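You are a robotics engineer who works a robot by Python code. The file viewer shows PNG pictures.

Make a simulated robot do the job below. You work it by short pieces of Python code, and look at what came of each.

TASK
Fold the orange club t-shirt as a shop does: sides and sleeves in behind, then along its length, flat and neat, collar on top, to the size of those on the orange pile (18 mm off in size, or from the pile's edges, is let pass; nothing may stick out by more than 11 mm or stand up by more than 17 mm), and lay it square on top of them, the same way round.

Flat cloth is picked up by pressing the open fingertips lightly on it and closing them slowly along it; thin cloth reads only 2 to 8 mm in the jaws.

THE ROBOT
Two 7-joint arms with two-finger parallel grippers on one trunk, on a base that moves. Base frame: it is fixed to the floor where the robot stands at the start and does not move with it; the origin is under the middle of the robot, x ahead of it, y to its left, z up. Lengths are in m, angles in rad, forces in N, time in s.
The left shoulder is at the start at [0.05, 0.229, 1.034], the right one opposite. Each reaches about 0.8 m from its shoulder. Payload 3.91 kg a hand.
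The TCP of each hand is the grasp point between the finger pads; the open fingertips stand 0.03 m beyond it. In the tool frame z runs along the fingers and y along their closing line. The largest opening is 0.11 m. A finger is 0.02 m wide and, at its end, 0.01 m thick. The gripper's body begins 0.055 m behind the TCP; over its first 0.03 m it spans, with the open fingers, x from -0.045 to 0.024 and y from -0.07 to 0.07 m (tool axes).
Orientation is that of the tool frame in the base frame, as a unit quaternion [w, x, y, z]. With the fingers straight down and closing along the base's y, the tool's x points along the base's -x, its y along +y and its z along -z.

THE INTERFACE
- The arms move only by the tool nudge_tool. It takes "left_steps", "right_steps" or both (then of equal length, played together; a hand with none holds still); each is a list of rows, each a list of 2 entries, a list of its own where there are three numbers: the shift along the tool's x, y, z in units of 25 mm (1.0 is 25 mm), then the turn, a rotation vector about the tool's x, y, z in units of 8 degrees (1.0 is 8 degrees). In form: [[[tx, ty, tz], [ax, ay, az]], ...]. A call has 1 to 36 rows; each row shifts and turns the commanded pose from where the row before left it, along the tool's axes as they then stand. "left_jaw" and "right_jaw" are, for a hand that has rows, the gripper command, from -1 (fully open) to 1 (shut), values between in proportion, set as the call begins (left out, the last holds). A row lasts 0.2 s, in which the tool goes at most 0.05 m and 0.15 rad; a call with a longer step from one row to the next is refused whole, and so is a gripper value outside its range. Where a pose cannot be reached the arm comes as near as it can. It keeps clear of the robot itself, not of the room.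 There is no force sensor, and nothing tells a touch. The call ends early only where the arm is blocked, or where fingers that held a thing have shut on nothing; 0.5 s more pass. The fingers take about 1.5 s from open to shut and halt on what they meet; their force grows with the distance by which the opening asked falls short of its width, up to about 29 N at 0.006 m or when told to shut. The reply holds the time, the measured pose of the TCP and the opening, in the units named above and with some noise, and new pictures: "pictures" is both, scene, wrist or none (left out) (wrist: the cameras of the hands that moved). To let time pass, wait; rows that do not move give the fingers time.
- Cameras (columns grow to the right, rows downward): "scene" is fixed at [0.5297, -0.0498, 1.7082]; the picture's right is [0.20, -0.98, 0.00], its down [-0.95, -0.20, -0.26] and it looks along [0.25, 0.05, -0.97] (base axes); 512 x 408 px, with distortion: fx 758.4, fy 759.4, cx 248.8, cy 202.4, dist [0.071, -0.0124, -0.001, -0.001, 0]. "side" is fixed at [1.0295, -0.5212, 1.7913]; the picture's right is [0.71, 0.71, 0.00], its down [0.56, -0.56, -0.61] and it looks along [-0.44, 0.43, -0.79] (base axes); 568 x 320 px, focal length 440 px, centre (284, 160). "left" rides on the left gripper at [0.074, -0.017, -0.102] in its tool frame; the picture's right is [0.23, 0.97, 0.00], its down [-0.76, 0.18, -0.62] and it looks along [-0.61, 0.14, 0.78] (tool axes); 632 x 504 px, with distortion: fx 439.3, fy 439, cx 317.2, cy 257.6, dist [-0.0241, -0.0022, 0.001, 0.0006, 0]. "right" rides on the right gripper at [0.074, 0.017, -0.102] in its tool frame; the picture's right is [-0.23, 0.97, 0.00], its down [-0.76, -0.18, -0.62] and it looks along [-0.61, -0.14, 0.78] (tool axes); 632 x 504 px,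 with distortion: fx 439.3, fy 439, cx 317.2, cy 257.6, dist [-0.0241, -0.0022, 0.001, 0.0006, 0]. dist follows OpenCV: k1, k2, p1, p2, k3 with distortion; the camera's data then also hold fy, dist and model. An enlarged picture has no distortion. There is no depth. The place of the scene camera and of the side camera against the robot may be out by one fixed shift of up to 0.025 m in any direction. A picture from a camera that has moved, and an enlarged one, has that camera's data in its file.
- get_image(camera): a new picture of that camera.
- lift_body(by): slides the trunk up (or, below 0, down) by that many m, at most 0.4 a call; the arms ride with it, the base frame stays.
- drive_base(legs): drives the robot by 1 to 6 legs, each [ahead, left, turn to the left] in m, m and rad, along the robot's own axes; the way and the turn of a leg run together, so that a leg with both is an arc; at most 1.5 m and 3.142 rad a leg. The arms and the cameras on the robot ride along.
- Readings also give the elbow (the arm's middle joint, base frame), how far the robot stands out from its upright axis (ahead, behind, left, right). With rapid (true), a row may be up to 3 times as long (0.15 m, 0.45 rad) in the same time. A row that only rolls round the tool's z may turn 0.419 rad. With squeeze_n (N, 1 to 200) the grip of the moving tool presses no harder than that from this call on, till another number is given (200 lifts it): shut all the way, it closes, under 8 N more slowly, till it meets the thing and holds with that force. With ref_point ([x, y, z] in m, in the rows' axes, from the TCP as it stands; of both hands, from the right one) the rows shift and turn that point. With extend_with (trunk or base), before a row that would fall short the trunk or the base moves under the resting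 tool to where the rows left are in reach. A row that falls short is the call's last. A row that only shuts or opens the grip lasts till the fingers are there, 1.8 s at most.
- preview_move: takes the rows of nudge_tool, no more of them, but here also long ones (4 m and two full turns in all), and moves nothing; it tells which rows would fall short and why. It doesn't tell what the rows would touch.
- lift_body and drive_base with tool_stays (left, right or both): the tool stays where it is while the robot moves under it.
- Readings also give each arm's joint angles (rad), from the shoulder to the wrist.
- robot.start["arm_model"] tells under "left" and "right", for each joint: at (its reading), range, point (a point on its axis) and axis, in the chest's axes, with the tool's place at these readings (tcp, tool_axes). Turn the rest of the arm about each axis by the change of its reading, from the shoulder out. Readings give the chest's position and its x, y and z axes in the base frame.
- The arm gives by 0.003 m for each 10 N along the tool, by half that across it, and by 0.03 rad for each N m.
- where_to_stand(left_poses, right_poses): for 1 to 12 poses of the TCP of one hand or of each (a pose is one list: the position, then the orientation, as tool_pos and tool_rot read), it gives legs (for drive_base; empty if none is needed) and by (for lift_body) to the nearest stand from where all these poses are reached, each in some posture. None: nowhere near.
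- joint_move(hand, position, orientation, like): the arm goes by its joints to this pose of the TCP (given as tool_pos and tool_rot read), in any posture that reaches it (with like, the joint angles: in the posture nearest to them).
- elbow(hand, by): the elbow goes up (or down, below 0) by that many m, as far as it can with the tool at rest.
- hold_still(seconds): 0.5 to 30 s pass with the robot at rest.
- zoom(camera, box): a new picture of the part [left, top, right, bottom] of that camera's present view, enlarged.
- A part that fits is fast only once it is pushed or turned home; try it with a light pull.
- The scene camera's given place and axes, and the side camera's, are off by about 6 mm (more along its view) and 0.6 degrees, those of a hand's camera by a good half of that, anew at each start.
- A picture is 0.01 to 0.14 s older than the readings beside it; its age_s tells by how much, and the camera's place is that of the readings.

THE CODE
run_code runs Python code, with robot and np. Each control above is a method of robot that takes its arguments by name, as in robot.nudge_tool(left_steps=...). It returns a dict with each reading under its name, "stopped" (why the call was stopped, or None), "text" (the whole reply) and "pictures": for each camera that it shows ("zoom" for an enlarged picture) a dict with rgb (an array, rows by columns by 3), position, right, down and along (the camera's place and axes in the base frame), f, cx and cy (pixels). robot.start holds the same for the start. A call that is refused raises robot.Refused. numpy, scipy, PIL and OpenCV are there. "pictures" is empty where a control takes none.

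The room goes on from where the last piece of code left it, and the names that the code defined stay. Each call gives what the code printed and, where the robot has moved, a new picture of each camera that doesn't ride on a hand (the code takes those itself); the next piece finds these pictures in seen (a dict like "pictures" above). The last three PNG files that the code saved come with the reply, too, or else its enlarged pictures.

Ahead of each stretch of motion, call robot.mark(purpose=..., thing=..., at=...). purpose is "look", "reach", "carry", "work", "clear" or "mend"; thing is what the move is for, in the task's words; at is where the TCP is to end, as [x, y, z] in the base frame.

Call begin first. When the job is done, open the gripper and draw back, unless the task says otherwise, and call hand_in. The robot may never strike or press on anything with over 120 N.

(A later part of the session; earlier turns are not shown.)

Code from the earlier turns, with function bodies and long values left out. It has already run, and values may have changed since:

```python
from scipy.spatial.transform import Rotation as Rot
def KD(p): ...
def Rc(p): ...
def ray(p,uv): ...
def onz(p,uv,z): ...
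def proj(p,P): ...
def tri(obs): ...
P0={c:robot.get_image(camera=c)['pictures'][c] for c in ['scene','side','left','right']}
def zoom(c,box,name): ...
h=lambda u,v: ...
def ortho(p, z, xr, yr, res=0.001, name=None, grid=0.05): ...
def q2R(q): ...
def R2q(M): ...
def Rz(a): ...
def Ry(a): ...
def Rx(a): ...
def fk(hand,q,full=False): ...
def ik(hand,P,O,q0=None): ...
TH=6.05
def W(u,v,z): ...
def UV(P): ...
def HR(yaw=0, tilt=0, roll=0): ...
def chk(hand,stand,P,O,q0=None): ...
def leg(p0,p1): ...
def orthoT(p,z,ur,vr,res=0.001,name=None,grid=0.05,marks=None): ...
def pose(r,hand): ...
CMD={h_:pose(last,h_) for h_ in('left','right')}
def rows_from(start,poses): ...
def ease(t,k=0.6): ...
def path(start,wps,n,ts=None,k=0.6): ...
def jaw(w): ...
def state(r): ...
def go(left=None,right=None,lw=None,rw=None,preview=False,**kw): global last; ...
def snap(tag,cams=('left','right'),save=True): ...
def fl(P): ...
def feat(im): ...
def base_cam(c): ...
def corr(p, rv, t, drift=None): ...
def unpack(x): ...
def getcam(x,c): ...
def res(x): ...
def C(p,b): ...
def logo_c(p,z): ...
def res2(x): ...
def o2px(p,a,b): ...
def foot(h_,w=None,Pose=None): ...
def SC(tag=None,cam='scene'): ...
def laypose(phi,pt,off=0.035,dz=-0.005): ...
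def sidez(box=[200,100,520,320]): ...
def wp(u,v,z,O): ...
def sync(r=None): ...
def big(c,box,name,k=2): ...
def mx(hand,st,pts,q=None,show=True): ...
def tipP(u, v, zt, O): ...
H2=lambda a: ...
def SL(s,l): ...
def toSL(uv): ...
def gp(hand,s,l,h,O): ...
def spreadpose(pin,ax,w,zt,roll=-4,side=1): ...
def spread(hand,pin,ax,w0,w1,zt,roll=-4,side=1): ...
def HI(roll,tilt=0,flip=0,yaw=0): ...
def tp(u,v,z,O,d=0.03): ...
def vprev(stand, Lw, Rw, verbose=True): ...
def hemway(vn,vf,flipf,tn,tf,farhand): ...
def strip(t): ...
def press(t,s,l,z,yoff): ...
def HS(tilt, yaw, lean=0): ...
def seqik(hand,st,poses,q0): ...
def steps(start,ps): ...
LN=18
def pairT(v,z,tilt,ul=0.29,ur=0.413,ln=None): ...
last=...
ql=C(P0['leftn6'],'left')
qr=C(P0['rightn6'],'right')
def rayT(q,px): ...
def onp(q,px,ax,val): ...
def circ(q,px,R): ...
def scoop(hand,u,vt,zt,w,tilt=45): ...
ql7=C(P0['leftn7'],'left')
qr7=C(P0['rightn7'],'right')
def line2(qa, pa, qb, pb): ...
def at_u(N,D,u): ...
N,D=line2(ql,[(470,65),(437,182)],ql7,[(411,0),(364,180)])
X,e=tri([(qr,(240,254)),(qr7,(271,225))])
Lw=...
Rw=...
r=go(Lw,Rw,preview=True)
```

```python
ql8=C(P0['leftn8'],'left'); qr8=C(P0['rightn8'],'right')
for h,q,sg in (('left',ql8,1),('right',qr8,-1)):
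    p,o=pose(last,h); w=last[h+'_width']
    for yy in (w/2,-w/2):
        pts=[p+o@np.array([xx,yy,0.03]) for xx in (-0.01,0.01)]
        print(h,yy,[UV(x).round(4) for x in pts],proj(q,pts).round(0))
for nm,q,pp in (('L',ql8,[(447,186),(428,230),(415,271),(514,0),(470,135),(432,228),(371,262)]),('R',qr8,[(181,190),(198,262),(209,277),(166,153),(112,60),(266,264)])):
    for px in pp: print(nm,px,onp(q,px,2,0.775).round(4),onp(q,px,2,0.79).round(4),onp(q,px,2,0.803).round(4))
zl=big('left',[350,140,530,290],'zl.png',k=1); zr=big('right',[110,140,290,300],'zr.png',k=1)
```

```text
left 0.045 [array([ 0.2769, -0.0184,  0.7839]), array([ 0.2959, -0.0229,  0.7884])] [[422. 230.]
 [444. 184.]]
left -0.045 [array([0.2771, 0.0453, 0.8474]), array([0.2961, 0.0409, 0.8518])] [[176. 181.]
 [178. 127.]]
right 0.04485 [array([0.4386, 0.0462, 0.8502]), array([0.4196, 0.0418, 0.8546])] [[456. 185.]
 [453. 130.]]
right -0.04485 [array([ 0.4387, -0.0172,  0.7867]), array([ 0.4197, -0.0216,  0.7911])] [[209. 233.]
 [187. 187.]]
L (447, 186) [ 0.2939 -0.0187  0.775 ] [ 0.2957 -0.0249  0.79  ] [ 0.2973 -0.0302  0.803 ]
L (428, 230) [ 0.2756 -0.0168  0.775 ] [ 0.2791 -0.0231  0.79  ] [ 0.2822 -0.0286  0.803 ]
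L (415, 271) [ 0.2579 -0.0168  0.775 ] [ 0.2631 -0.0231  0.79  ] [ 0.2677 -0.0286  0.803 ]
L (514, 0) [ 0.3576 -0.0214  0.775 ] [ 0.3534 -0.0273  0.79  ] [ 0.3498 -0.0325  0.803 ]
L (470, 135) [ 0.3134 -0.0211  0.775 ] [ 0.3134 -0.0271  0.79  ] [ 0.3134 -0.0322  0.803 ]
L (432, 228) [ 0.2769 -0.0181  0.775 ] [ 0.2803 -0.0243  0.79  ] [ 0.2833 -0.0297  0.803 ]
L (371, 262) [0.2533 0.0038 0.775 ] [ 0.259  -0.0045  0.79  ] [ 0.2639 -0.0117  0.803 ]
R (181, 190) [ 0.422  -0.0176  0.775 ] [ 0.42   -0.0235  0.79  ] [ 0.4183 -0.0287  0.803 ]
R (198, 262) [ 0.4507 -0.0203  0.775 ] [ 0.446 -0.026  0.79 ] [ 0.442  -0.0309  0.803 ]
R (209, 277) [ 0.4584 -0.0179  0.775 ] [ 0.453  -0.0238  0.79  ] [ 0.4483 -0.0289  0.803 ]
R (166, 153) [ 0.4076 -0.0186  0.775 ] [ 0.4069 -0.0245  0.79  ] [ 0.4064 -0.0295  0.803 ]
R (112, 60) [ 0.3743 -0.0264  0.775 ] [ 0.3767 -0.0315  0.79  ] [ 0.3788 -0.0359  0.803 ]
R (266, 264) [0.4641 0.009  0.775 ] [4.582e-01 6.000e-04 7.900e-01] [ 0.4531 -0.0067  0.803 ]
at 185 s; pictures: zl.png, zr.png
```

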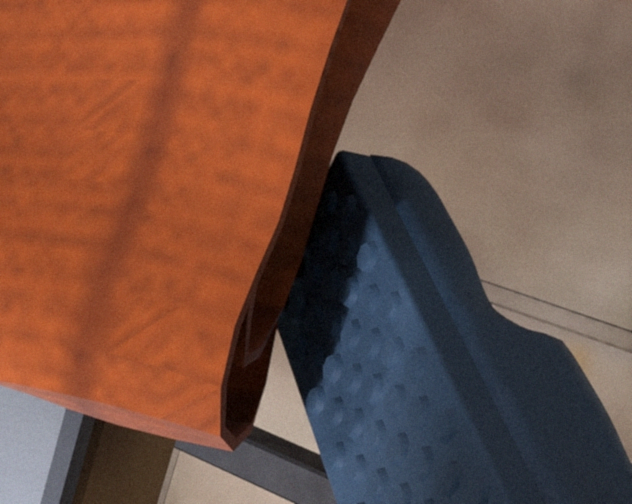

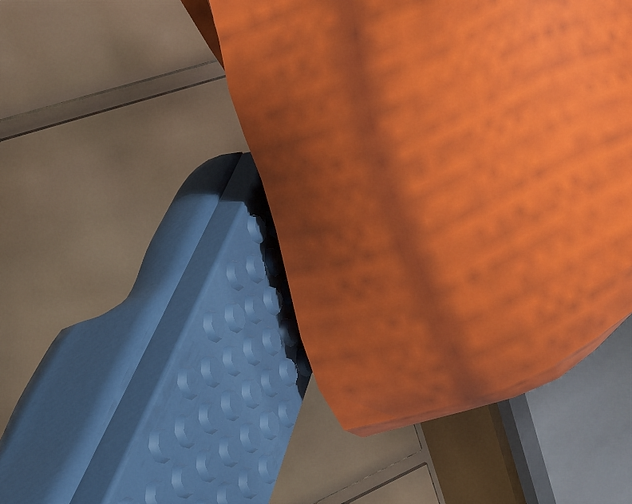

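```python
stand=(0.3516,-0.4686,-0.65,1.095)
def pose2(hand,u,v,z,tilt,ln,out):
    sg=1 if hand=='left' else -1
    return tp(u,v,z,HS(tilt,sg*(270 if out else 90),sg*ln))
for hand,u in (('left',0.286),('right',0.429)):
    q=np.array(last[hand+'_joint angles']); 
    print(hand,'now',chk(hand,stand,*pose(last,hand),q))
    for out in (True,False):
        q0=q.copy(); q0[4]+=np.pi; q0[5]*=-1
        if not out: q0[6]+= np.pi if q0[6]<0 else -np.pi
        print(' out',out)
        qq=q0
        for (v,z,t,sv) in ((-0.02,0.80,95,-0.4686),(-0.02,0.80,70,-0.4686),(-0.03,0.86,45,-0.4686),(-0.03,0.95,20,-0.4686),(-0.02,1.02,0,-0.4686),(-0.02,1.02,0,-0.3),(0.10,0.95,-25,-0.26),(0.19,0.825,-45,-0.26)):
            st=(0.3516,sv,-0.65,1.095)
            qq,e=chk(hand,st,*pose2(hand,u,v,z,t,15,out),qq); print('  ',v,z,t,round(e,4),qq.round(2))
```

```text
left now (array([ 0.97076194,  0.75479689, -1.38340792,  2.16202429, -2.76639534,
        1.14413016, -0.19271415]), 1.9441245231602305e-07)
 out True
   -0.02 0.8 95 0.0001 [ 0.75  0.65 -1.83  1.94 -1.12 -1.37  0.37]
   -0.02 0.8 70 0.0 [ 0.9   0.72 -1.75  2.19 -0.49 -1.29  0.18]
   -0.03 0.86 45 0.0001 [ 1.17  0.75 -1.52  2.35  0.43 -1.36 -0.02]
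   -0.03 0.95 20 0.0001 [ 1.4   0.67 -1.18  2.11  1.3  -1.56 -0.23]
   -0.02 1.02 0 0.0 [ 1.53  0.51 -1.07  1.7   1.7  -1.81 -0.34]
   -0.02 1.02 0 0.0 [ 1.57  0.62 -1.    2.3   1.92 -1.73  0.19]
   0.1 0.95 -25 0.0 [ 1.34  0.56 -1.12  1.79  1.95 -1.8  -0.19]
   0.19 0.825 -45 0.0001 [ 1.23  0.23 -1.27  0.87  1.89 -1.96 -0.73]
 out False
   -0.02 0.8 95 0.0142 [-0.39 -0.03 -0.32  1.98 -1.55 -0.02  2.95]
   -0.02 0.8 70 0.0001 [-0.1   0.37 -0.66  2.19 -0.46 -0.82  2.37]
   -0.03 0.86 45 0.0001 [ 0.25  0.23 -0.57  2.35  0.1  -1.64  2.18]
   -0.03 0.95 20 0.0001 [ 1.    0.42 -0.72  2.11  1.03 -1.96  2.74]
   -0.02 1.02 0 0.0001 [ 1.39  0.43 -0.87  1.7   1.57 -1.96  2.81]
   -0.02 1.02 0 0.0003 [ 2.48  0.69 -1.95  2.3   2.3  -1.09  2.95]
   0.1 0.95 -25 0.0 [ 2.04  0.56 -2.02  1.79  2.45 -1.3   2.59]
   0.19 0.825 -45 0.0001 [ 1.55  0.21 -2.04  0.87  2.53 -1.7   2.22]
right now (array([ 1.38390881,  0.7598412 , -1.82853128,  2.15837485, -2.74920773,
        0.9979368 ,  0.09687421]), 8.835861407994831e-08)
 out True
   -0.02 0.8 95 0.0001 [ 1.04  0.56 -2.17  1.94 -0.97 -1.56  0.51]
   -0.02 0.8 70 0.0 [ 1.2   0.66 -2.08  2.19 -0.43 -1.35  0.41]
   -0.03 0.86 45 0.0001 [ 1.52  0.74 -1.87  2.35  0.47 -1.21  0.2 ]
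   -0.03 0.95 20 0.0001 [ 1.68  0.73 -1.51  2.11  1.43 -1.32 -0.22]
   -0.02 1.02 0 0.0 [ 1.75  0.58 -1.37  1.69  1.87 -1.61 -0.42]
   -0.02 1.02 0 0.0 [ 1.84  0.74 -1.29  2.3   2.02 -1.51  0.05]
   0.1 0.95 -25 0.0 [ 1.57  0.62 -1.42  1.78  2.1  -1.63 -0.31]
   0.19 0.825 -45 0.0001 [ 1.34  0.23 -1.52  0.84  2.09 -1.88 -0.8 ]
 out False
   -0.02 0.8 95 0.0001 [ 1.04  0.56 -2.17  1.94 -0.97 -1.56 -2.63]
   -0.02 0.8 70 0.0 [ 1.2   0.66 -2.08  2.19 -0.43 -1.35 -2.73]
   -0.03 0.86 45 0.0001 [ 1.52  0.74 -1.87  2.35  0.47 -1.21 -2.94]
   -0.03 0.95 20 0.0399 [ 2.54  0.32 -2.52  2.22  1.51 -0.42 -2.95]
   -0.02 1.02 0 0.1098 [ 1.43  0.41 -0.9   1.97  1.63 -1.96 -2.95]
   -0.02 1.02 0 0.0 [ 1.36  0.51 -0.79  2.3   1.85 -1.94 -2.93]
   0.1 0.95 -25 0.0702 [ 1.16  0.44 -0.86  1.95  1.86 -1.96 -2.95]
   0.19 0.825 -45 0.1691 [ 0.98  0.35 -0.89  1.6   1.79 -1.96 -2.95]
at 185 s; pictures: none, as the robot has not moved
```

```python
def stand_now(r=None):
    r=r or last; c=UV(r['chest position']); ax=np.array(r['chest axes'][0]); return (c[0],c[1],np.degrees(np.arctan2(ax[1],ax[0]))-TH-90,c[2])
def fkT(hand,q,st):
    u,v,hd,zc=st; Cc=W(u,v,zc); Rb=Rz(TH+90+hd); P,O,pts=fk(hand,q,True)
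    return Cc+Rb@P,Rb@O,[Cc+Rb@x for x in pts]
def hull(hand,P,O,w=0.09):
    pts=[[x,y,0.03] for x in(-.01,.01) for y in(-w/2-.01,w/2+.01)]+[[x,y,z] for x in(-.045,.024) for y in(-.07,.07) for z in(-.055,-.085)]+[[0.094,-0.017 if hand=='left' else 0.017,-0.102]]
    return np.array([UV(P+O@np.array(p)) for p in pts])
st=stand_now(); print(st)
Lr=scoop('left',0.19,-0.12,0.82,0.09); Rr=scoop('right',0.52,-0.12,0.82,0.09)
Le=pose2('left',0.22,-0.10,0.81,95,15,True); Re=pose2('right',0.49,-0.10,0.81,95,15,True)
QE={}
for hand,a,b,g in (('left',Lr,Le,[0.75,0.65,-1.83,1.94,-1.12,-1.37,0.37]),('right',Rr,Re,[1.04,0.56,-2.17,1.94,-0.97,-1.56,0.51])):
    qa,e=chk(hand,st,*a,np.array(last[hand+'_joint angles'])); g=np.array(g); g[:3]=qa[:3]*0.5+g[:3]*0.5
    qb,e2=chk(hand,st,*b,g); QE[hand]=qb; print(hand,qa.round(2),round(e,4),qb.round(2),round(e2,4))
    for t in np.linspace(0,1,7):
        P,O,pts=fkT(hand,qa+(qb-qa)*t,st); H=hull(hand,P,O)
        print('  ',UV(P).round(3),'min',H.min(0).round(3),'max',H.max(0).round(3),'wrist',UV(pts[5]).round(2),'elbow',UV(pts[3]).round(2))
```

```text
(np.float64(0.35157321280388915), np.float64(-0.4685642816506091), np.float64(-0.6506792661670602), np.float64(1.0951))
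left [ 0.88  1.22 -1.33  2.46 -2.71  0.96 -0.23] 0.0358 [ 0.57  0.91 -1.84  2.16 -1.36 -1.4   0.38] 0.0
   [ 0.18  -0.078  0.857] min [ 0.109 -0.189  0.796] max [ 0.235 -0.016  0.969] wrist [ 0.12 -0.2   0.99] elbow [-0.16 -0.31  1.02]
   [ 0.254 -0.132  0.833] min [ 0.154 -0.233  0.786] max [ 0.29  -0.069  0.967] wrist [ 0.12 -0.21  0.95] elbow [-0.15 -0.31  1.  ]
   [ 0.305 -0.172  0.847] min [ 0.195 -0.263  0.825] max [ 0.349 -0.111  0.972] wrist [ 0.13 -0.22  0.92] elbow [-0.15 -0.3   0.99]
   [ 0.324 -0.18   0.872] min [ 0.214 -0.282  0.805] max [ 0.368 -0.119  0.955] wrist [ 0.14 -0.23  0.88] elbow [-0.14 -0.3   0.97]
   [ 0.311 -0.16   0.881] min [ 0.176 -0.273  0.785] max [ 0.353 -0.104  0.939] wrist [ 0.15 -0.25  0.85] elbow [-0.13 -0.3   0.95]
   [ 0.271 -0.134  0.857] min [ 0.134 -0.247  0.761] max [ 0.303 -0.087  0.918] wrist [ 0.16 -0.28  0.82] elbow [-0.12 -0.3   0.94]
   [ 0.212 -0.129  0.807] min [ 0.095 -0.228  0.73 ] max [ 0.241 -0.093  0.873] wrist [ 0.16 -0.31  0.79] elbow [-0.11 -0.31  0.92]
right [ 1.46  1.21 -1.94  2.46 -2.77  0.86 -0.02] 0.0313 [ 0.96  0.79 -2.29  2.15 -1.22 -1.65  0.48] 0.0
   [ 0.531 -0.082  0.859] min [ 0.476 -0.193  0.798] max [ 0.602 -0.02   0.971] wrist [ 0.59 -0.21  0.99] elbow [ 0.87 -0.3   1.07]
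   [ 0.456 -0.149  0.827] min [ 0.422 -0.245  0.782] max [ 0.554 -0.087  0.963] wrist [ 0.59 -0.21  0.95] elbow [ 0.86 -0.28  1.06]
   [ 0.404 -0.197  0.842] min [ 0.363 -0.283  0.815] max [ 0.51  -0.131  0.966] wrist [ 0.58 -0.22  0.92] elbow [ 0.85 -0.27  1.04]
   [ 0.381 -0.202  0.87 ] min [ 0.342 -0.299  0.799] max [ 0.488 -0.141  0.948] wrist [ 0.57 -0.23  0.88] elbow [ 0.83 -0.26  1.02]
   [ 0.392 -0.173  0.88 ] min [ 0.354 -0.281  0.784] max [ 0.526 -0.122  0.941] wrist [ 0.56 -0.26  0.85] elbow [ 0.82 -0.25  1.  ]
   [ 0.433 -0.139  0.855] min [ 0.404 -0.249  0.762] max [ 0.571 -0.094  0.917] wrist [ 0.55 -0.28  0.82] elbow [ 0.81 -0.24  0.98]
   [ 0.498 -0.129  0.807] min [ 0.469 -0.228  0.73 ] max [ 0.615 -0.093  0.873] wrist [ 0.55 -0.31  0.79] elbow [ 0.79 -0.24  0.95]
at 185 s; pictures: none, as the robot has not moved
```

```python
Lr=scoop('left',0.20,-0.075,0.785,0.09); Rr=scoop('right',0.51,-0.075,0.785,0.09)
Le=pose2('left',0.22,-0.09,0.80,97,15,True); Re=pose2('right',0.49,-0.09,0.80,97,15,True)
def clear(H): return np.min(np.hypot(np.maximum(-0.012-H[:,1],0),np.maximum(H[:,2]-0.805,0)))
for hand,a,b,g in (('left',Lr,Le,[0.75,0.65,-1.83,1.94,-1.12,-1.37,0.37]),('right',Rr,Re,[1.04,0.56,-2.17,1.94,-0.97,-1.56,0.51])):
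    qa,e=chk(hand,st,*a,np.array(last[hand+'_joint angles'])); g=np.array([0.85,0.8,-1.95,2.1,-1.2,-1.5,0.45])
    qb,e2=chk(hand,st,*b,g); QE[hand]=qb; print(hand,qa.round(2),round(e,4),qb.round(2),round(e2,4))
    for t in np.linspace(0,1,9):
        P,O,pts=fkT(hand,qa+(qb-qa)*t,st); H=hull(hand,P,O)
        print('  ',UV(P).round(3),'u',H[:,0].min().round(3),H[:,0].max().round(3),'clear',clear(H).round(3))
Lw=path(CMD['left'],[scoop('left',0.284,-0.045,0.784,0.09),Lr],6); Rw=path(CMD['right'],[scoop('right',0.431,-0.044,0.787,0.09),Rr],6)
go(Lw,Rw,preview=True);
```

```text
left [ 0.83  1.13 -1.33  2.39 -2.81  0.99 -0.2 ] 0.0001 [ 0.76  0.84 -2.06  2.08 -1.31 -1.53  0.45] 0.0
   [ 0.191 -0.063  0.837] u 0.122 0.249 clear 0.049
   [ 0.253 -0.11   0.813] u 0.159 0.285 clear 0.036
   [ 0.301 -0.152  0.815] u 0.194 0.341 clear 0.079
   [ 0.331 -0.178  0.834] u 0.224 0.374 clear 0.108
   [ 0.342 -0.182  0.855] u 0.231 0.384 clear 0.116
   [ 0.333 -0.167  0.865] u 0.202 0.374 clear 0.105
   [ 0.307 -0.144  0.857] u 0.168 0.343 clear 0.082
   [ 0.266 -0.124  0.832] u 0.131 0.293 clear 0.067
   [ 0.212 -0.119  0.796] u 0.095 0.241 clear 0.069
right [ 1.03  1.13 -1.54  2.38 -2.81  0.94 -0.13] 0.0004 [ 0.77  0.84 -2.06  2.08 -1.32 -1.5   0.47] 0.0
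   [ 0.519 -0.063  0.837] u 0.461 0.588 clear 0.049
   [ 0.461 -0.11   0.811] u 0.429 0.555 clear 0.035
   [ 0.415 -0.152  0.81 ] u 0.375 0.522 clear 0.079
   [ 0.385 -0.178  0.827] u 0.341 0.493 clear 0.106
   [ 0.373 -0.181  0.848] u 0.331 0.481 clear 0.113
   [ 0.38  -0.166  0.859] u 0.338 0.51 clear 0.103
   [ 0.405 -0.143  0.854] u 0.369 0.545 clear 0.081
   [ 0.446 -0.123  0.831] u 0.418 0.581 clear 0.067
   [ 0.498 -0.119  0.796] u 0.469 0.615 clear 0.069
every row is in reach
at 185 s; pictures: scene, side
```

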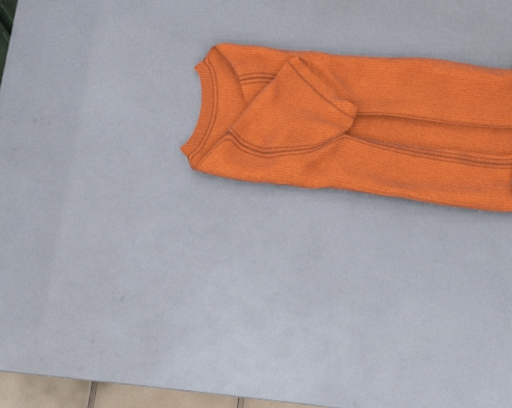

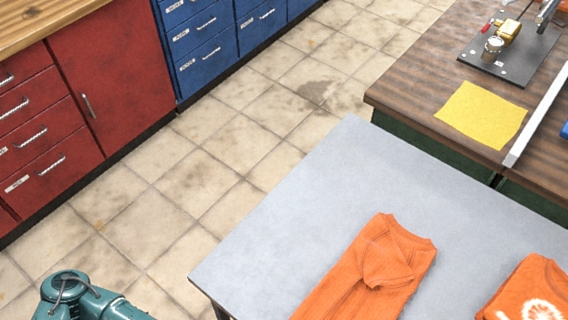

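```python
def quat(O):
    x,y,z,w=Rot.from_matrix(O).as_quat(); return [float(w),float(x),float(y),float(z)]
def jm(hand,PO,like):
    global last
    r=robot.joint_move(hand=hand,position=[float(x) for x in PO[0]],orientation=quat(PO[1]),like=[float(x) for x in like]); last=r; CMD[hand]=PO; state(r); return r
robot.mark(purpose='reach',thing='hem of the orange club t-shirt',at=[float(x) for x in pose2('left',0.29,-0.018,0.80,95,15,True)[0]])
r=go(Lw,Rw)
if r['stopped'] is None:
    r=jm('left',Le,QE['left'])
    if r['stopped'] is None: r=jm('right',Re,QE['right'])
snap('n9')
```

```text
left uvz [ 0.1907 -0.0635  0.8372] err mm [-0.1 -0.2  0.2] rot 0.4 w 0.09 q [ 0.87  1.13 -1.38  2.4  -2.81  0.98 -0.18]
right uvz [ 0.5188 -0.0627  0.8364] err mm [-0.5  0.6 -0.6] rot 0.2 w 0.0897 q [ 1.25  1.12 -1.79  2.37 -2.86  0.9  -0.01]
t 187.0 stopped None chest [ 0.3515 -0.4687  1.0956]
["left joints allow a turn about the tool's z of: [2.967, -4.538]", "right joints allow a turn about the tool's z of: [4.538, -2.967]"]
left uvz [ 0.2124 -0.1196  0.7963] err mm [ 0.1 -0.8 -0.2] rot 0.2 w 0.09 q [ 0.69  0.85 -1.98  2.08 -1.34 -1.49  0.44]
right uvz [ 0.5187 -0.0628  0.8365] err mm [-0.6  0.5 -0.5] rot 0.2 w 0.0897 q [ 1.25  1.12 -1.79  2.37 -2.86  0.9  -0.01]
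t 190.8 stopped None chest [ 0.3515 -0.4687  1.0956]
left uvz [ 0.2123 -0.1195  0.7963] err mm [ 0.  -0.8 -0.2] rot 0.2 w 0.09 q [ 0.69  0.85 -1.98  2.08 -1.34 -1.49  0.44]
right uvz [ 0.4977 -0.1182  0.7967] err mm [-0.1  0.5  0.2] rot 0.2 w 0.0897 q [ 0.71  0.86 -1.98  2.07 -1.35 -1.45  0.47]
t 194.4 stopped None chest [ 0.3514 -0.4686  1.0955]
at 194 s; pictures: scene, side, left.png, right.png
```

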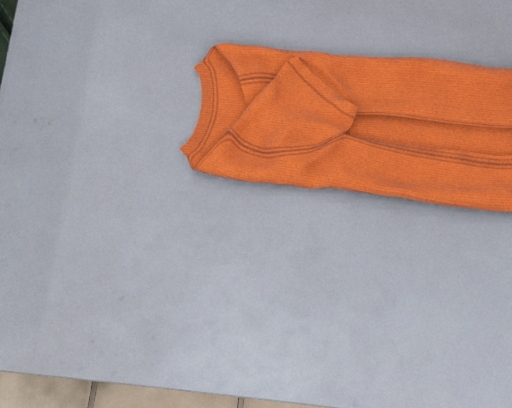

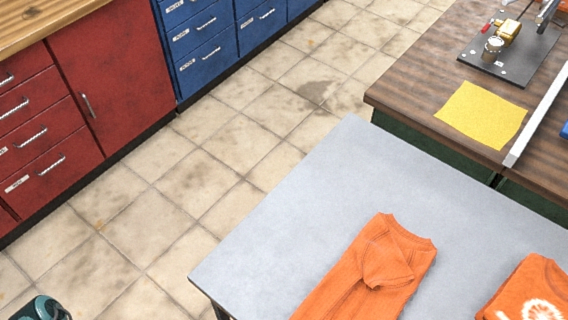

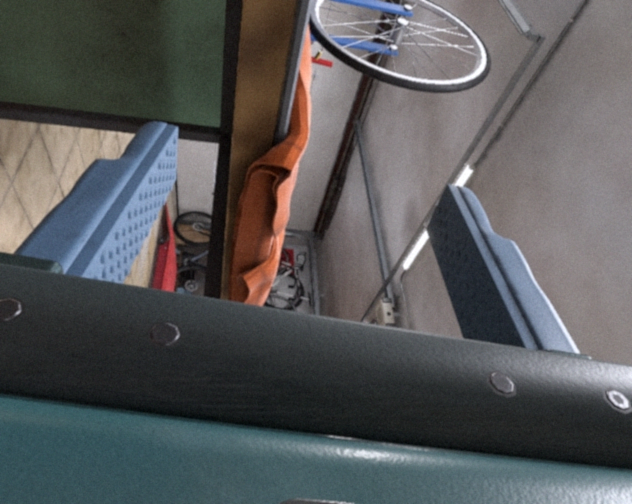

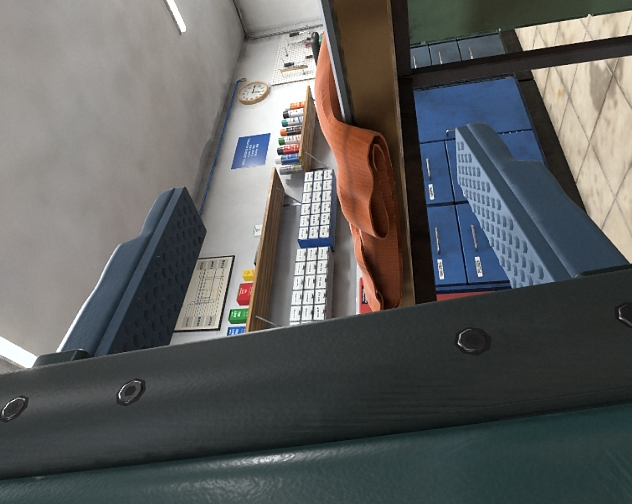

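```python
ql9=C(P0['leftn9'],'left'); qr9=C(P0['rightn9'],'right')
zl=big('left',[170,110,360,320],'zl.png',k=2); zr=big('right',[270,90,470,330],'zr.png',k=2)
for nm,q,pp in (('L',ql9,[(309,0),(288,135),(243,0),(228,200),(245,180),(250,168),(232,270),(277,168)]),('R',qr9,[(325,0),(347,115),(390,0),(405,200),(386,145),(398,215),(400,300),(375,235)])):
    for px in pp: print(nm,px,onp(q,px,1,-0.010).round(4),onp(q,px,1,-0.025).round(4))
print(UV(ql9['position']),UV(qr9['position']))
```

```text
L (309, 0) [ 0.1966 -0.01    0.7989] [ 0.1902 -0.025   0.7969]
L (288, 135) [ 0.2659 -0.01    0.8018] [ 0.2541 -0.025   0.7995]
L (243, 0) [ 0.2016 -0.01    0.7726] [ 0.1948 -0.025   0.7726]
L (228, 200) [ 0.3211 -0.01    0.7735] [ 0.3049 -0.025   0.7735]
L (245, 180) [ 0.3025 -0.01    0.7823] [ 0.2877 -0.025   0.7816]
L (250, 168) [ 0.2926 -0.01    0.7843] [ 0.2786 -0.025   0.7834]
L (232, 270) [ 0.398  -0.01    0.7808] [ 0.3757 -0.025   0.7802]
L (277, 168) [ 0.2901 -0.01    0.7995] [ 0.2764 -0.025   0.7974]
R (325, 0) [ 0.5138 -0.01    0.7973] [ 0.5204 -0.025   0.7952]
R (347, 115) [ 0.457  -0.01    0.7983] [ 0.4682 -0.025   0.7961]
R (390, 0) [ 0.5086 -0.01    0.7718] [ 0.5156 -0.025   0.7718]
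R (405, 200) [ 0.3887 -0.01    0.7741] [ 0.4054 -0.025   0.7738]
R (386, 145) [ 0.4341 -0.01    0.7811] [ 0.4472 -0.025   0.7803]
R (398, 215) [ 0.3751 -0.01    0.7794] [ 0.3929 -0.025   0.7787]
R (400, 300) [ 0.2638 -0.01    0.7865] [ 0.2907 -0.025   0.7852]
R (375, 235) [ 0.3565 -0.01    0.7964] [ 0.3758 -0.025   0.7943]
[ 0.11672317 -0.19926447  0.77261323] [ 0.59529626 -0.1949932   0.7709676 ]
at 194 s; pictures: zl.png, zr.png
```

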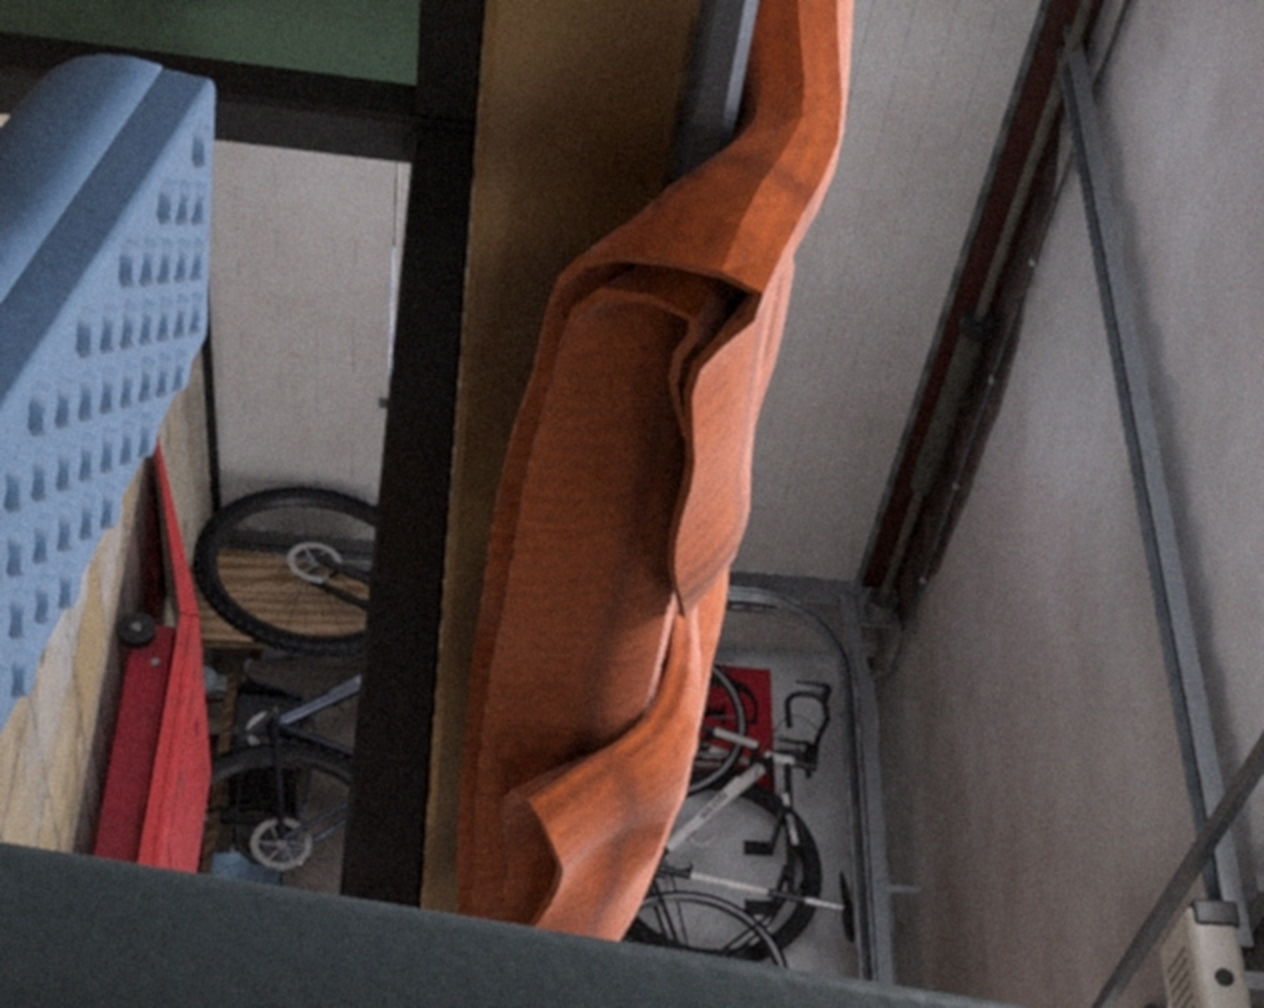

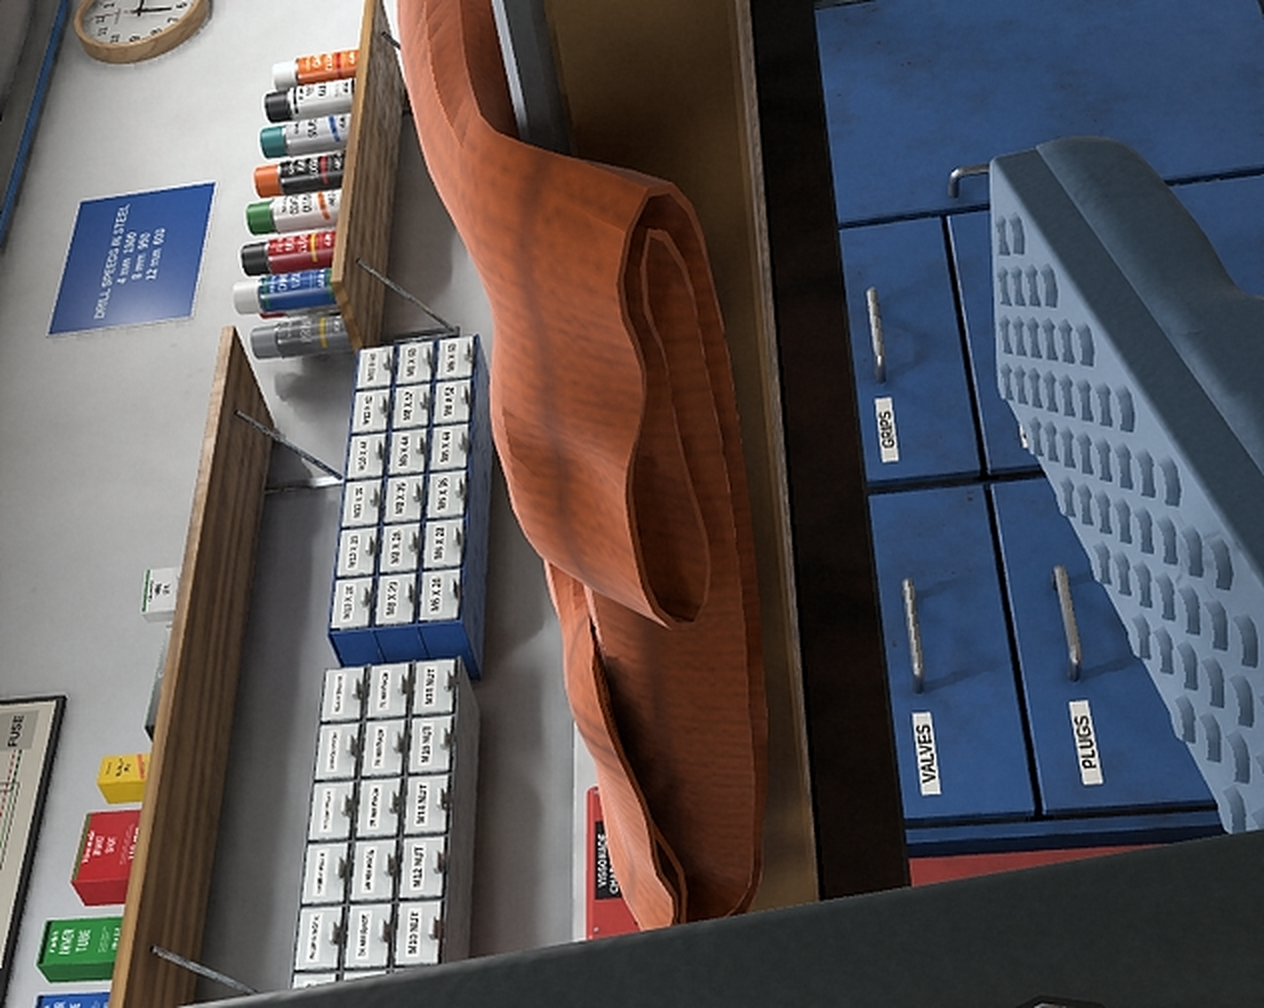

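```python
LN=15
def sc2(hand,u,vt,zt,w,tilt):
    a=np.radians(tilt)
    return pose2(hand,u,vt+w/2*np.cos(a),zt+w/2*np.sin(a),tilt,LN,True)
UL,UR=0.296,0.422
Lw=path(CMD['left'],[sc2('left',0.275,-0.045,0.764,0.06,107),sc2('left',UL,-0.022,0.770,0.06,112)],7)
Rw=path(CMD['right'],[sc2('right',0.443,-0.045,0.764,0.06,107),sc2('right',UR,-0.021,0.770,0.06,112)],7)
print(steps(CMD['left'],Lw),steps(CMD['right'],Rw))
r=go(Lw,Rw,preview=True)
if 'every row' in r['text']:
    go(Lw,Rw,lw=0.06,rw=0.06); snap('n10')
```

```text
(np.float64(0.0184), 0.049) (np.float64(0.0173), 0.05)
every row is in reach
left uvz [ 0.2886 -0.0611  0.7868] err mm [ 0.3 -0.9 -0.2] rot 0.3 w 0.0599 q [ 0.7   0.52 -1.9   1.68 -1.42 -1.54  0.47]
right uvz [ 0.4293 -0.0583  0.7876] err mm [-0.4  0.8  0.6] rot 0.2 w 0.0597 q [ 0.72  0.55 -1.9   1.69 -1.43 -1.51  0.5 ]
t 196.4 stopped None chest [ 0.3514 -0.4686  1.0958]
["left joints allow a turn about the tool's z of: [3.491, -2.443]", "right joints allow a turn about the tool's z of: [2.443, -3.491]"]
at 196 s; pictures: scene, side, left.png, right.png
```

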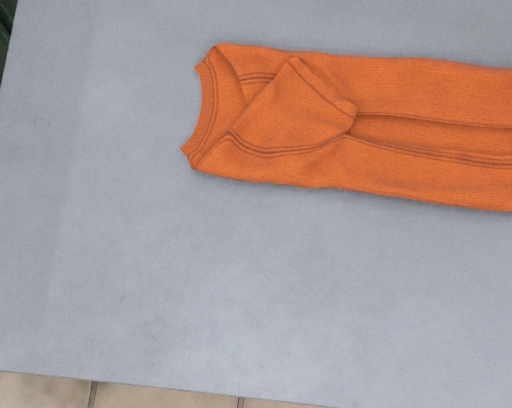

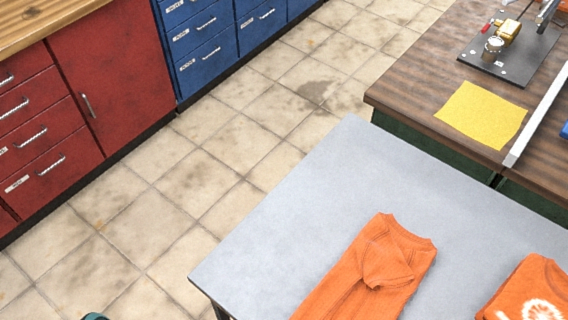

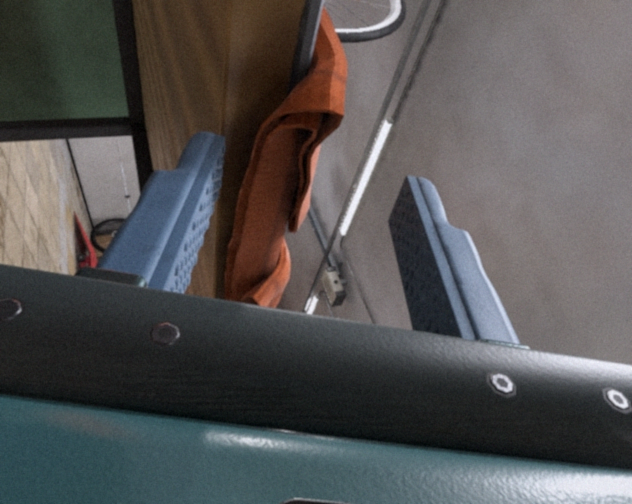

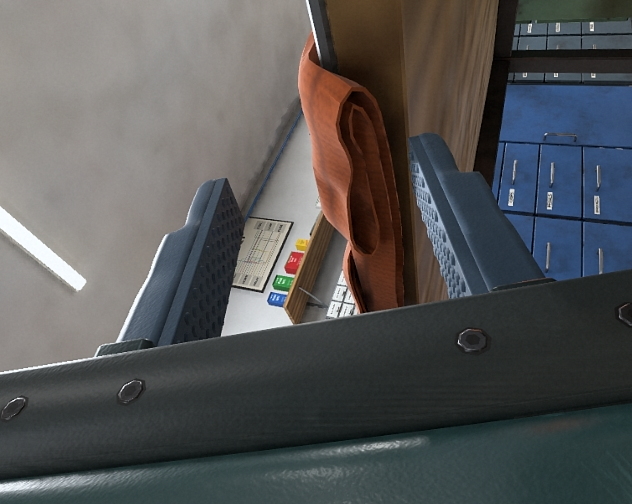

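```python
qlA=C(P0['leftn10'],'left'); qrA=C(P0['rightn10'],'right')
N,D=line2(ql9,[(309,0),(288,135)],qlA,[(323,0),(307,72)]); print('L top',at_u(N,D,0.25))
N,D=line2(ql9,[(243,0),(228,200)],qlA,[(234,0),(224,130)]); print('L bottom',at_u(N,D,0.25))
N,D=line2(qr9,[(321,0),(343,117)],qrA,[(306,0),(320,66)]); print('R top',at_u(N,D,0.47))
N,D=line2(qr9,[(390,0),(405,200)],qrA,[(403,0),(409,130)]); print('R bottom',at_u(N,D,0.47))
for nm,a,b,pa,pb in (('L corner',ql9,qlA,(278,169),(327,113)),('L low corner',ql9,qlA,(250,167),(262,124)),('R corner',qr9,qrA,(377,137),(355,92)),('R flap tip',qr9,qrA,(380,238),(368,254))):
    X,e=tri([(a,pa),(b,pb)]); print(nm,UV(X).round(4),e)
X,e=tri([(qlA,(293,231)),(qrA,(357,287))]);print(UV(X).round(4),e)
for nm,q,pp in (('L',qlA,[(323,0),(307,72),(234,0),(224,130)]),('R',qrA,[(306,0),(320,66),(403,0),(409,130)])):
    for px in pp: print(nm,px,onp(q,px,1,-0.010).round(4),onp(q,px,1,-0.004).round(4))
```

```text
L top [ 0.25   -0.0033  0.802 ]
L bottom [ 0.25   -0.0115  0.773 ]
R top [ 0.47   -0.0033  0.801 ]
R bottom [ 0.47   -0.0041  0.7725]
L corner [ 0.268  -0.0349  0.7966] [0.0001, 0.0001]
L low corner [ 0.2857 -0.0168  0.7839] [0.0002, 0.0002]
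R corner [ 0.4514 -0.0223  0.784 ] [0.0006, 0.0006]
R flap tip [ 0.3648 -0.0193  0.7923] [0.0, 0.0]
[ 0.338  -0.0229  0.8017] [0.001, 0.001]
L (323, 0) [ 0.248  -0.01    0.7989] [ 0.2507 -0.004   0.8017]
L (307, 72) [ 0.2709 -0.01    0.799 ] [ 0.2747 -0.004   0.8017]
L (234, 0) [ 0.2498 -0.01    0.7733] [ 0.2526 -0.004   0.7748]
L (224, 130) [ 0.2934 -0.01    0.7731] [ 0.2983 -0.004   0.7745]
R (306, 0) [ 0.4728 -0.01    0.7979] [ 0.47   -0.004   0.8007]
R (320, 66) [ 0.4527 -0.01    0.7984] [ 0.4488 -0.004   0.8013]
R (403, 0) [ 0.4709 -0.01    0.7712] [ 0.468  -0.004   0.7726]
R (409, 130) [ 0.4286 -0.01    0.772 ] [ 0.4235 -0.004   0.7735]
at 196 s; pictures: none, as the robot has not moved
```

```python
def both(vt,zt,w,tilt,dzr=0): return sc2('left',UL,vt,zt,w,tilt),sc2('right',UR,vt,zt+dzr,w,tilt)
seq=[both(-0.012,0.772,0.06,112),both(-0.012,0.786,0.06,108),both(-0.0105,0.801,0.06,95)]
Lw=path(CMD['left'],[s[0] for s in seq],8,ts=[0.25,0.6,1]); Rw=path(CMD['right'],[s[1] for s in seq],8,ts=[0.25,0.6,1])
print(steps(CMD['left'],Lw))
r=go(Lw,Rw,preview=True)
if 'every row' in r['text']:
    go(Lw,Rw); snap('n11')
```

```text
(np.float64(0.0091), 0.084)
every row is in reach
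left uvz [ 0.288  -0.044   0.8281] err mm [-0.3 -2.  -0.3] rot 0.5 w 0.0603 q [ 0.79  0.65 -1.79  2.02 -1.04 -1.36  0.28]
right uvz [ 0.4298 -0.0418  0.8284] err mm [0.  0.2 0. ] rot 0.3 w 0.0597 q [ 0.83  0.67 -1.82  2.02 -1.05 -1.34  0.31]
t 198.5 stopped None chest [ 0.3515 -0.4687  1.0951]
["left joints allow a turn about the tool's z of: [3.665, -2.967]", "right joints allow a turn about the tool's z of: [2.793, -3.665]"]
at 199 s; pictures: scene, side, left.png, right.png
```

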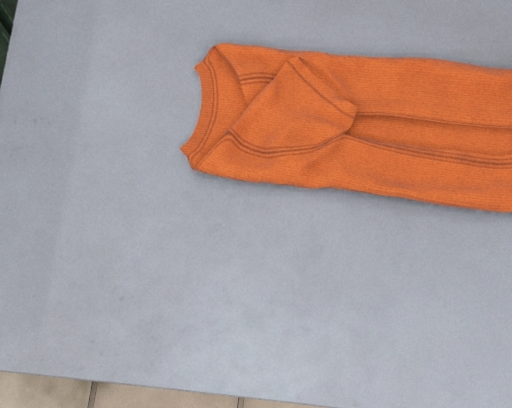

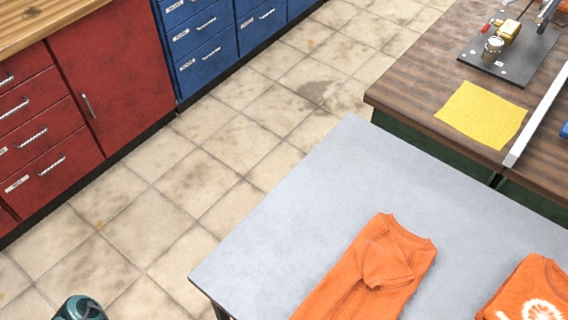

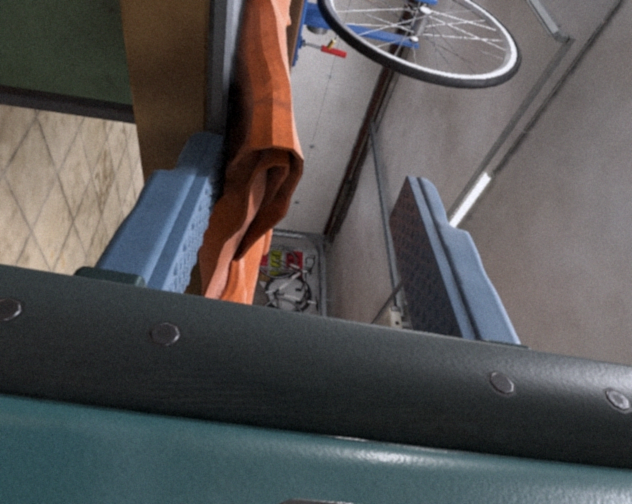

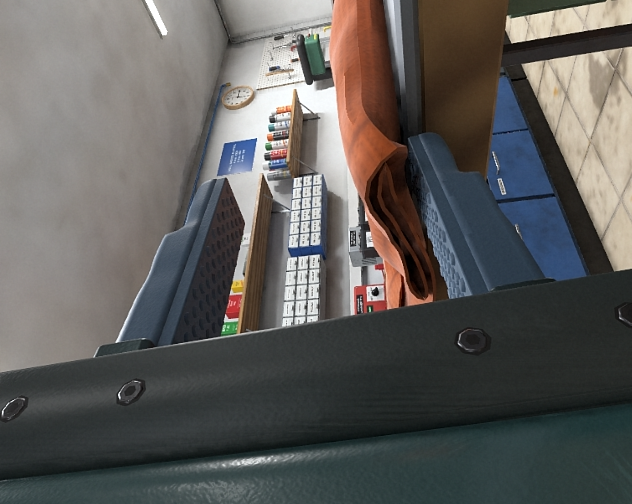

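```python
qlB=C(P0['leftn11'],'left'); qrB=C(P0['rightn11'],'right')
zl=big('left',[150,80,370,310],'zl.png',k=2); zr=big('right',[300,80,500,320],'zr.png',k=2)
for h,q in (('left',qlB),('right',qrB)):
    p,o=pose(last,h); w=last[h+'_width']
    for yy in (w/2,-w/2):
        for zz in (0.03,0.02,0.01):
            pts=[p+o@np.array([xx,yy,zz]) for xx in (0.01,-0.01)]
            if UV(pts[0])[2]<0.82: print(h,zz,[UV(x).round(4) for x in pts],(proj(zl if h=='left' else zr,pts)*2).round(0).tolist())
```

```text
left 0.03 [array([ 0.2862, -0.0102,  0.8005]), array([ 0.3055, -0.0153,  0.8001])] [[480.0, 241.0], [455.0, 476.0]]
left 0.02 [array([ 0.2836, -0.0198,  0.7998]), array([ 0.3029, -0.025 ,  0.7994])] [[456.0, 299.0], [432.0, 542.0]]
left 0.01 [array([ 0.281 , -0.0294,  0.799 ]), array([ 0.3003, -0.0346,  0.7986])] [[429.0, 364.0], [406.0, 616.0]]
right 0.03 [array([ 0.4318, -0.0078,  0.8014]), array([ 0.4125, -0.013 ,  0.8009])] [[651.0, 253.0], [678.0, 475.0]]
right 0.02 [array([ 0.4344, -0.0174,  0.8006]), array([ 0.4151, -0.0226,  0.8   ])] [[673.0, 311.0], [699.0, 540.0]]
right 0.01 [array([ 0.437 , -0.027 ,  0.7998]), array([ 0.4177, -0.0322,  0.7992])] [[698.0, 377.0], [723.0, 613.0]]
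at 199 s; pictures: zl.png, zr.png
```

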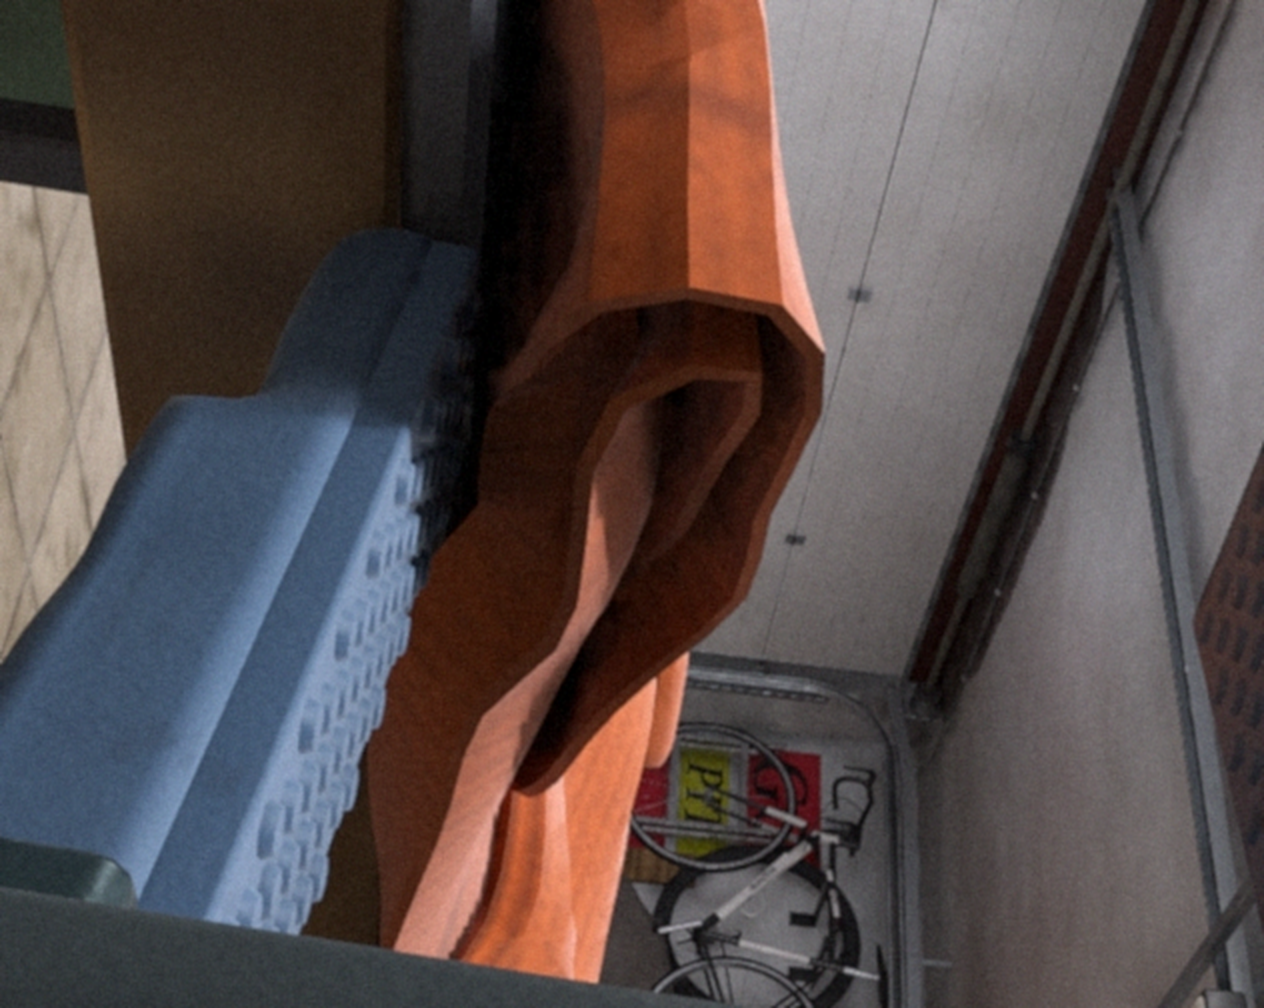

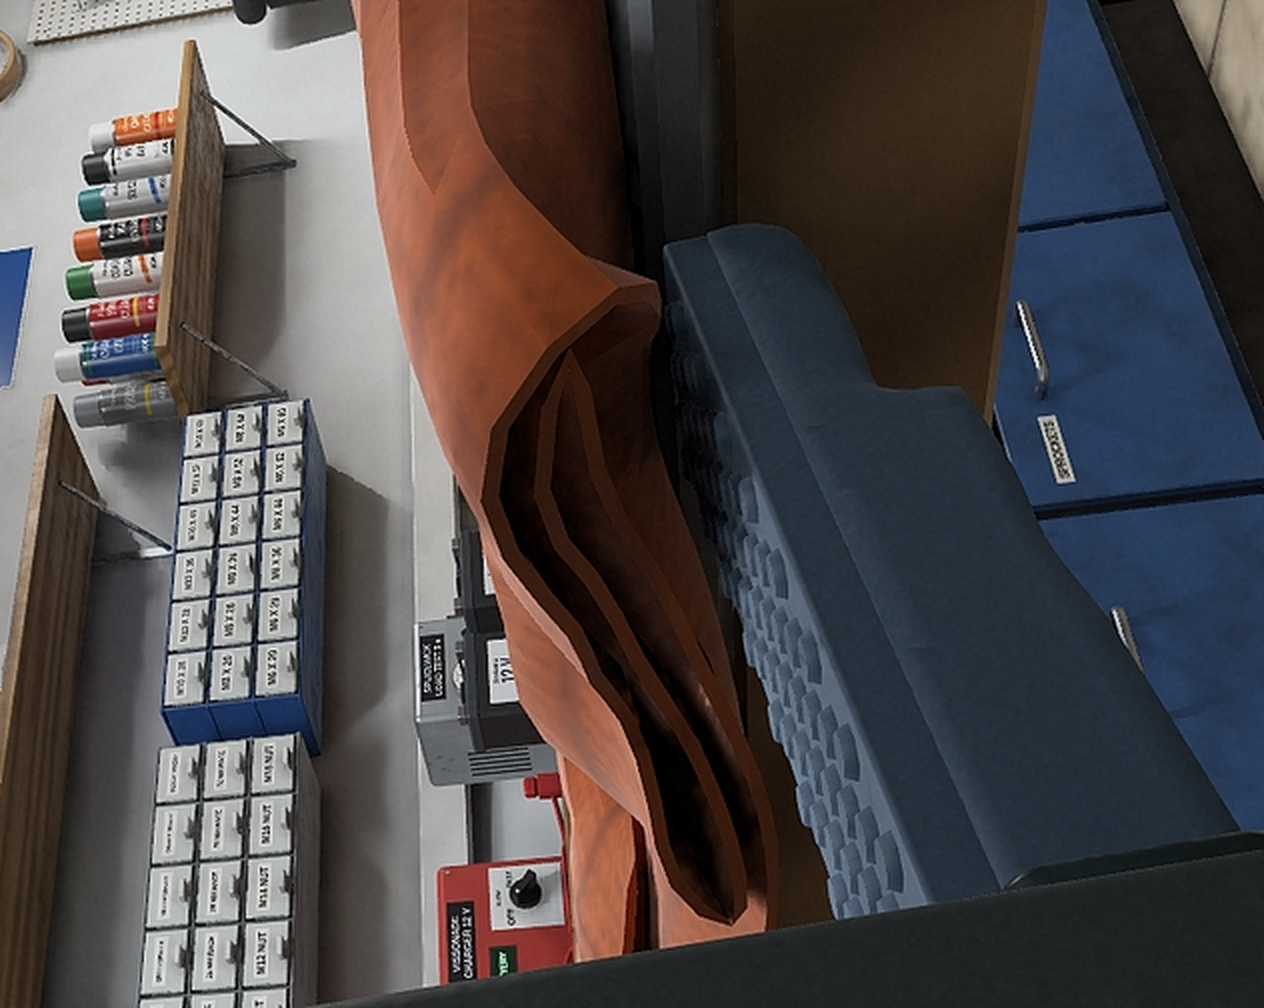

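```python
seq=[both(-0.0185,0.804,0.06,97)]
Lw=path(CMD['left'],[s[0] for s in seq],3); Rw=path(CMD['right'],[s[1] for s in seq],3)
go(Lw,Rw); snap('n12',save=False)
zl=big('left',[150,80,370,310],'zl.png',k=2); zr=big('right',[300,80,500,320],'zr.png',k=2)
```

```text
left uvz [ 0.2884 -0.0514  0.8304] err mm [ 0.2 -0.5  0.2] rot 0.2 w 0.0599 q [ 0.79  0.64 -1.82  2.02 -1.09 -1.4   0.28]
right uvz [ 0.4297 -0.0503  0.8299] err mm [-0.1  0.6 -0.3] rot 0.2 w 0.0597 q [ 0.81  0.67 -1.83  2.02 -1.1  -1.36  0.31]
t 199.7 stopped None chest [ 0.3514 -0.4685  1.0951]
["left joints allow a turn about the tool's z of: [3.665, -2.793]", "right joints allow a turn about the tool's z of: [2.793, -3.665]"]
at 200 s; pictures: scene, side, zl.png, zr.png
```

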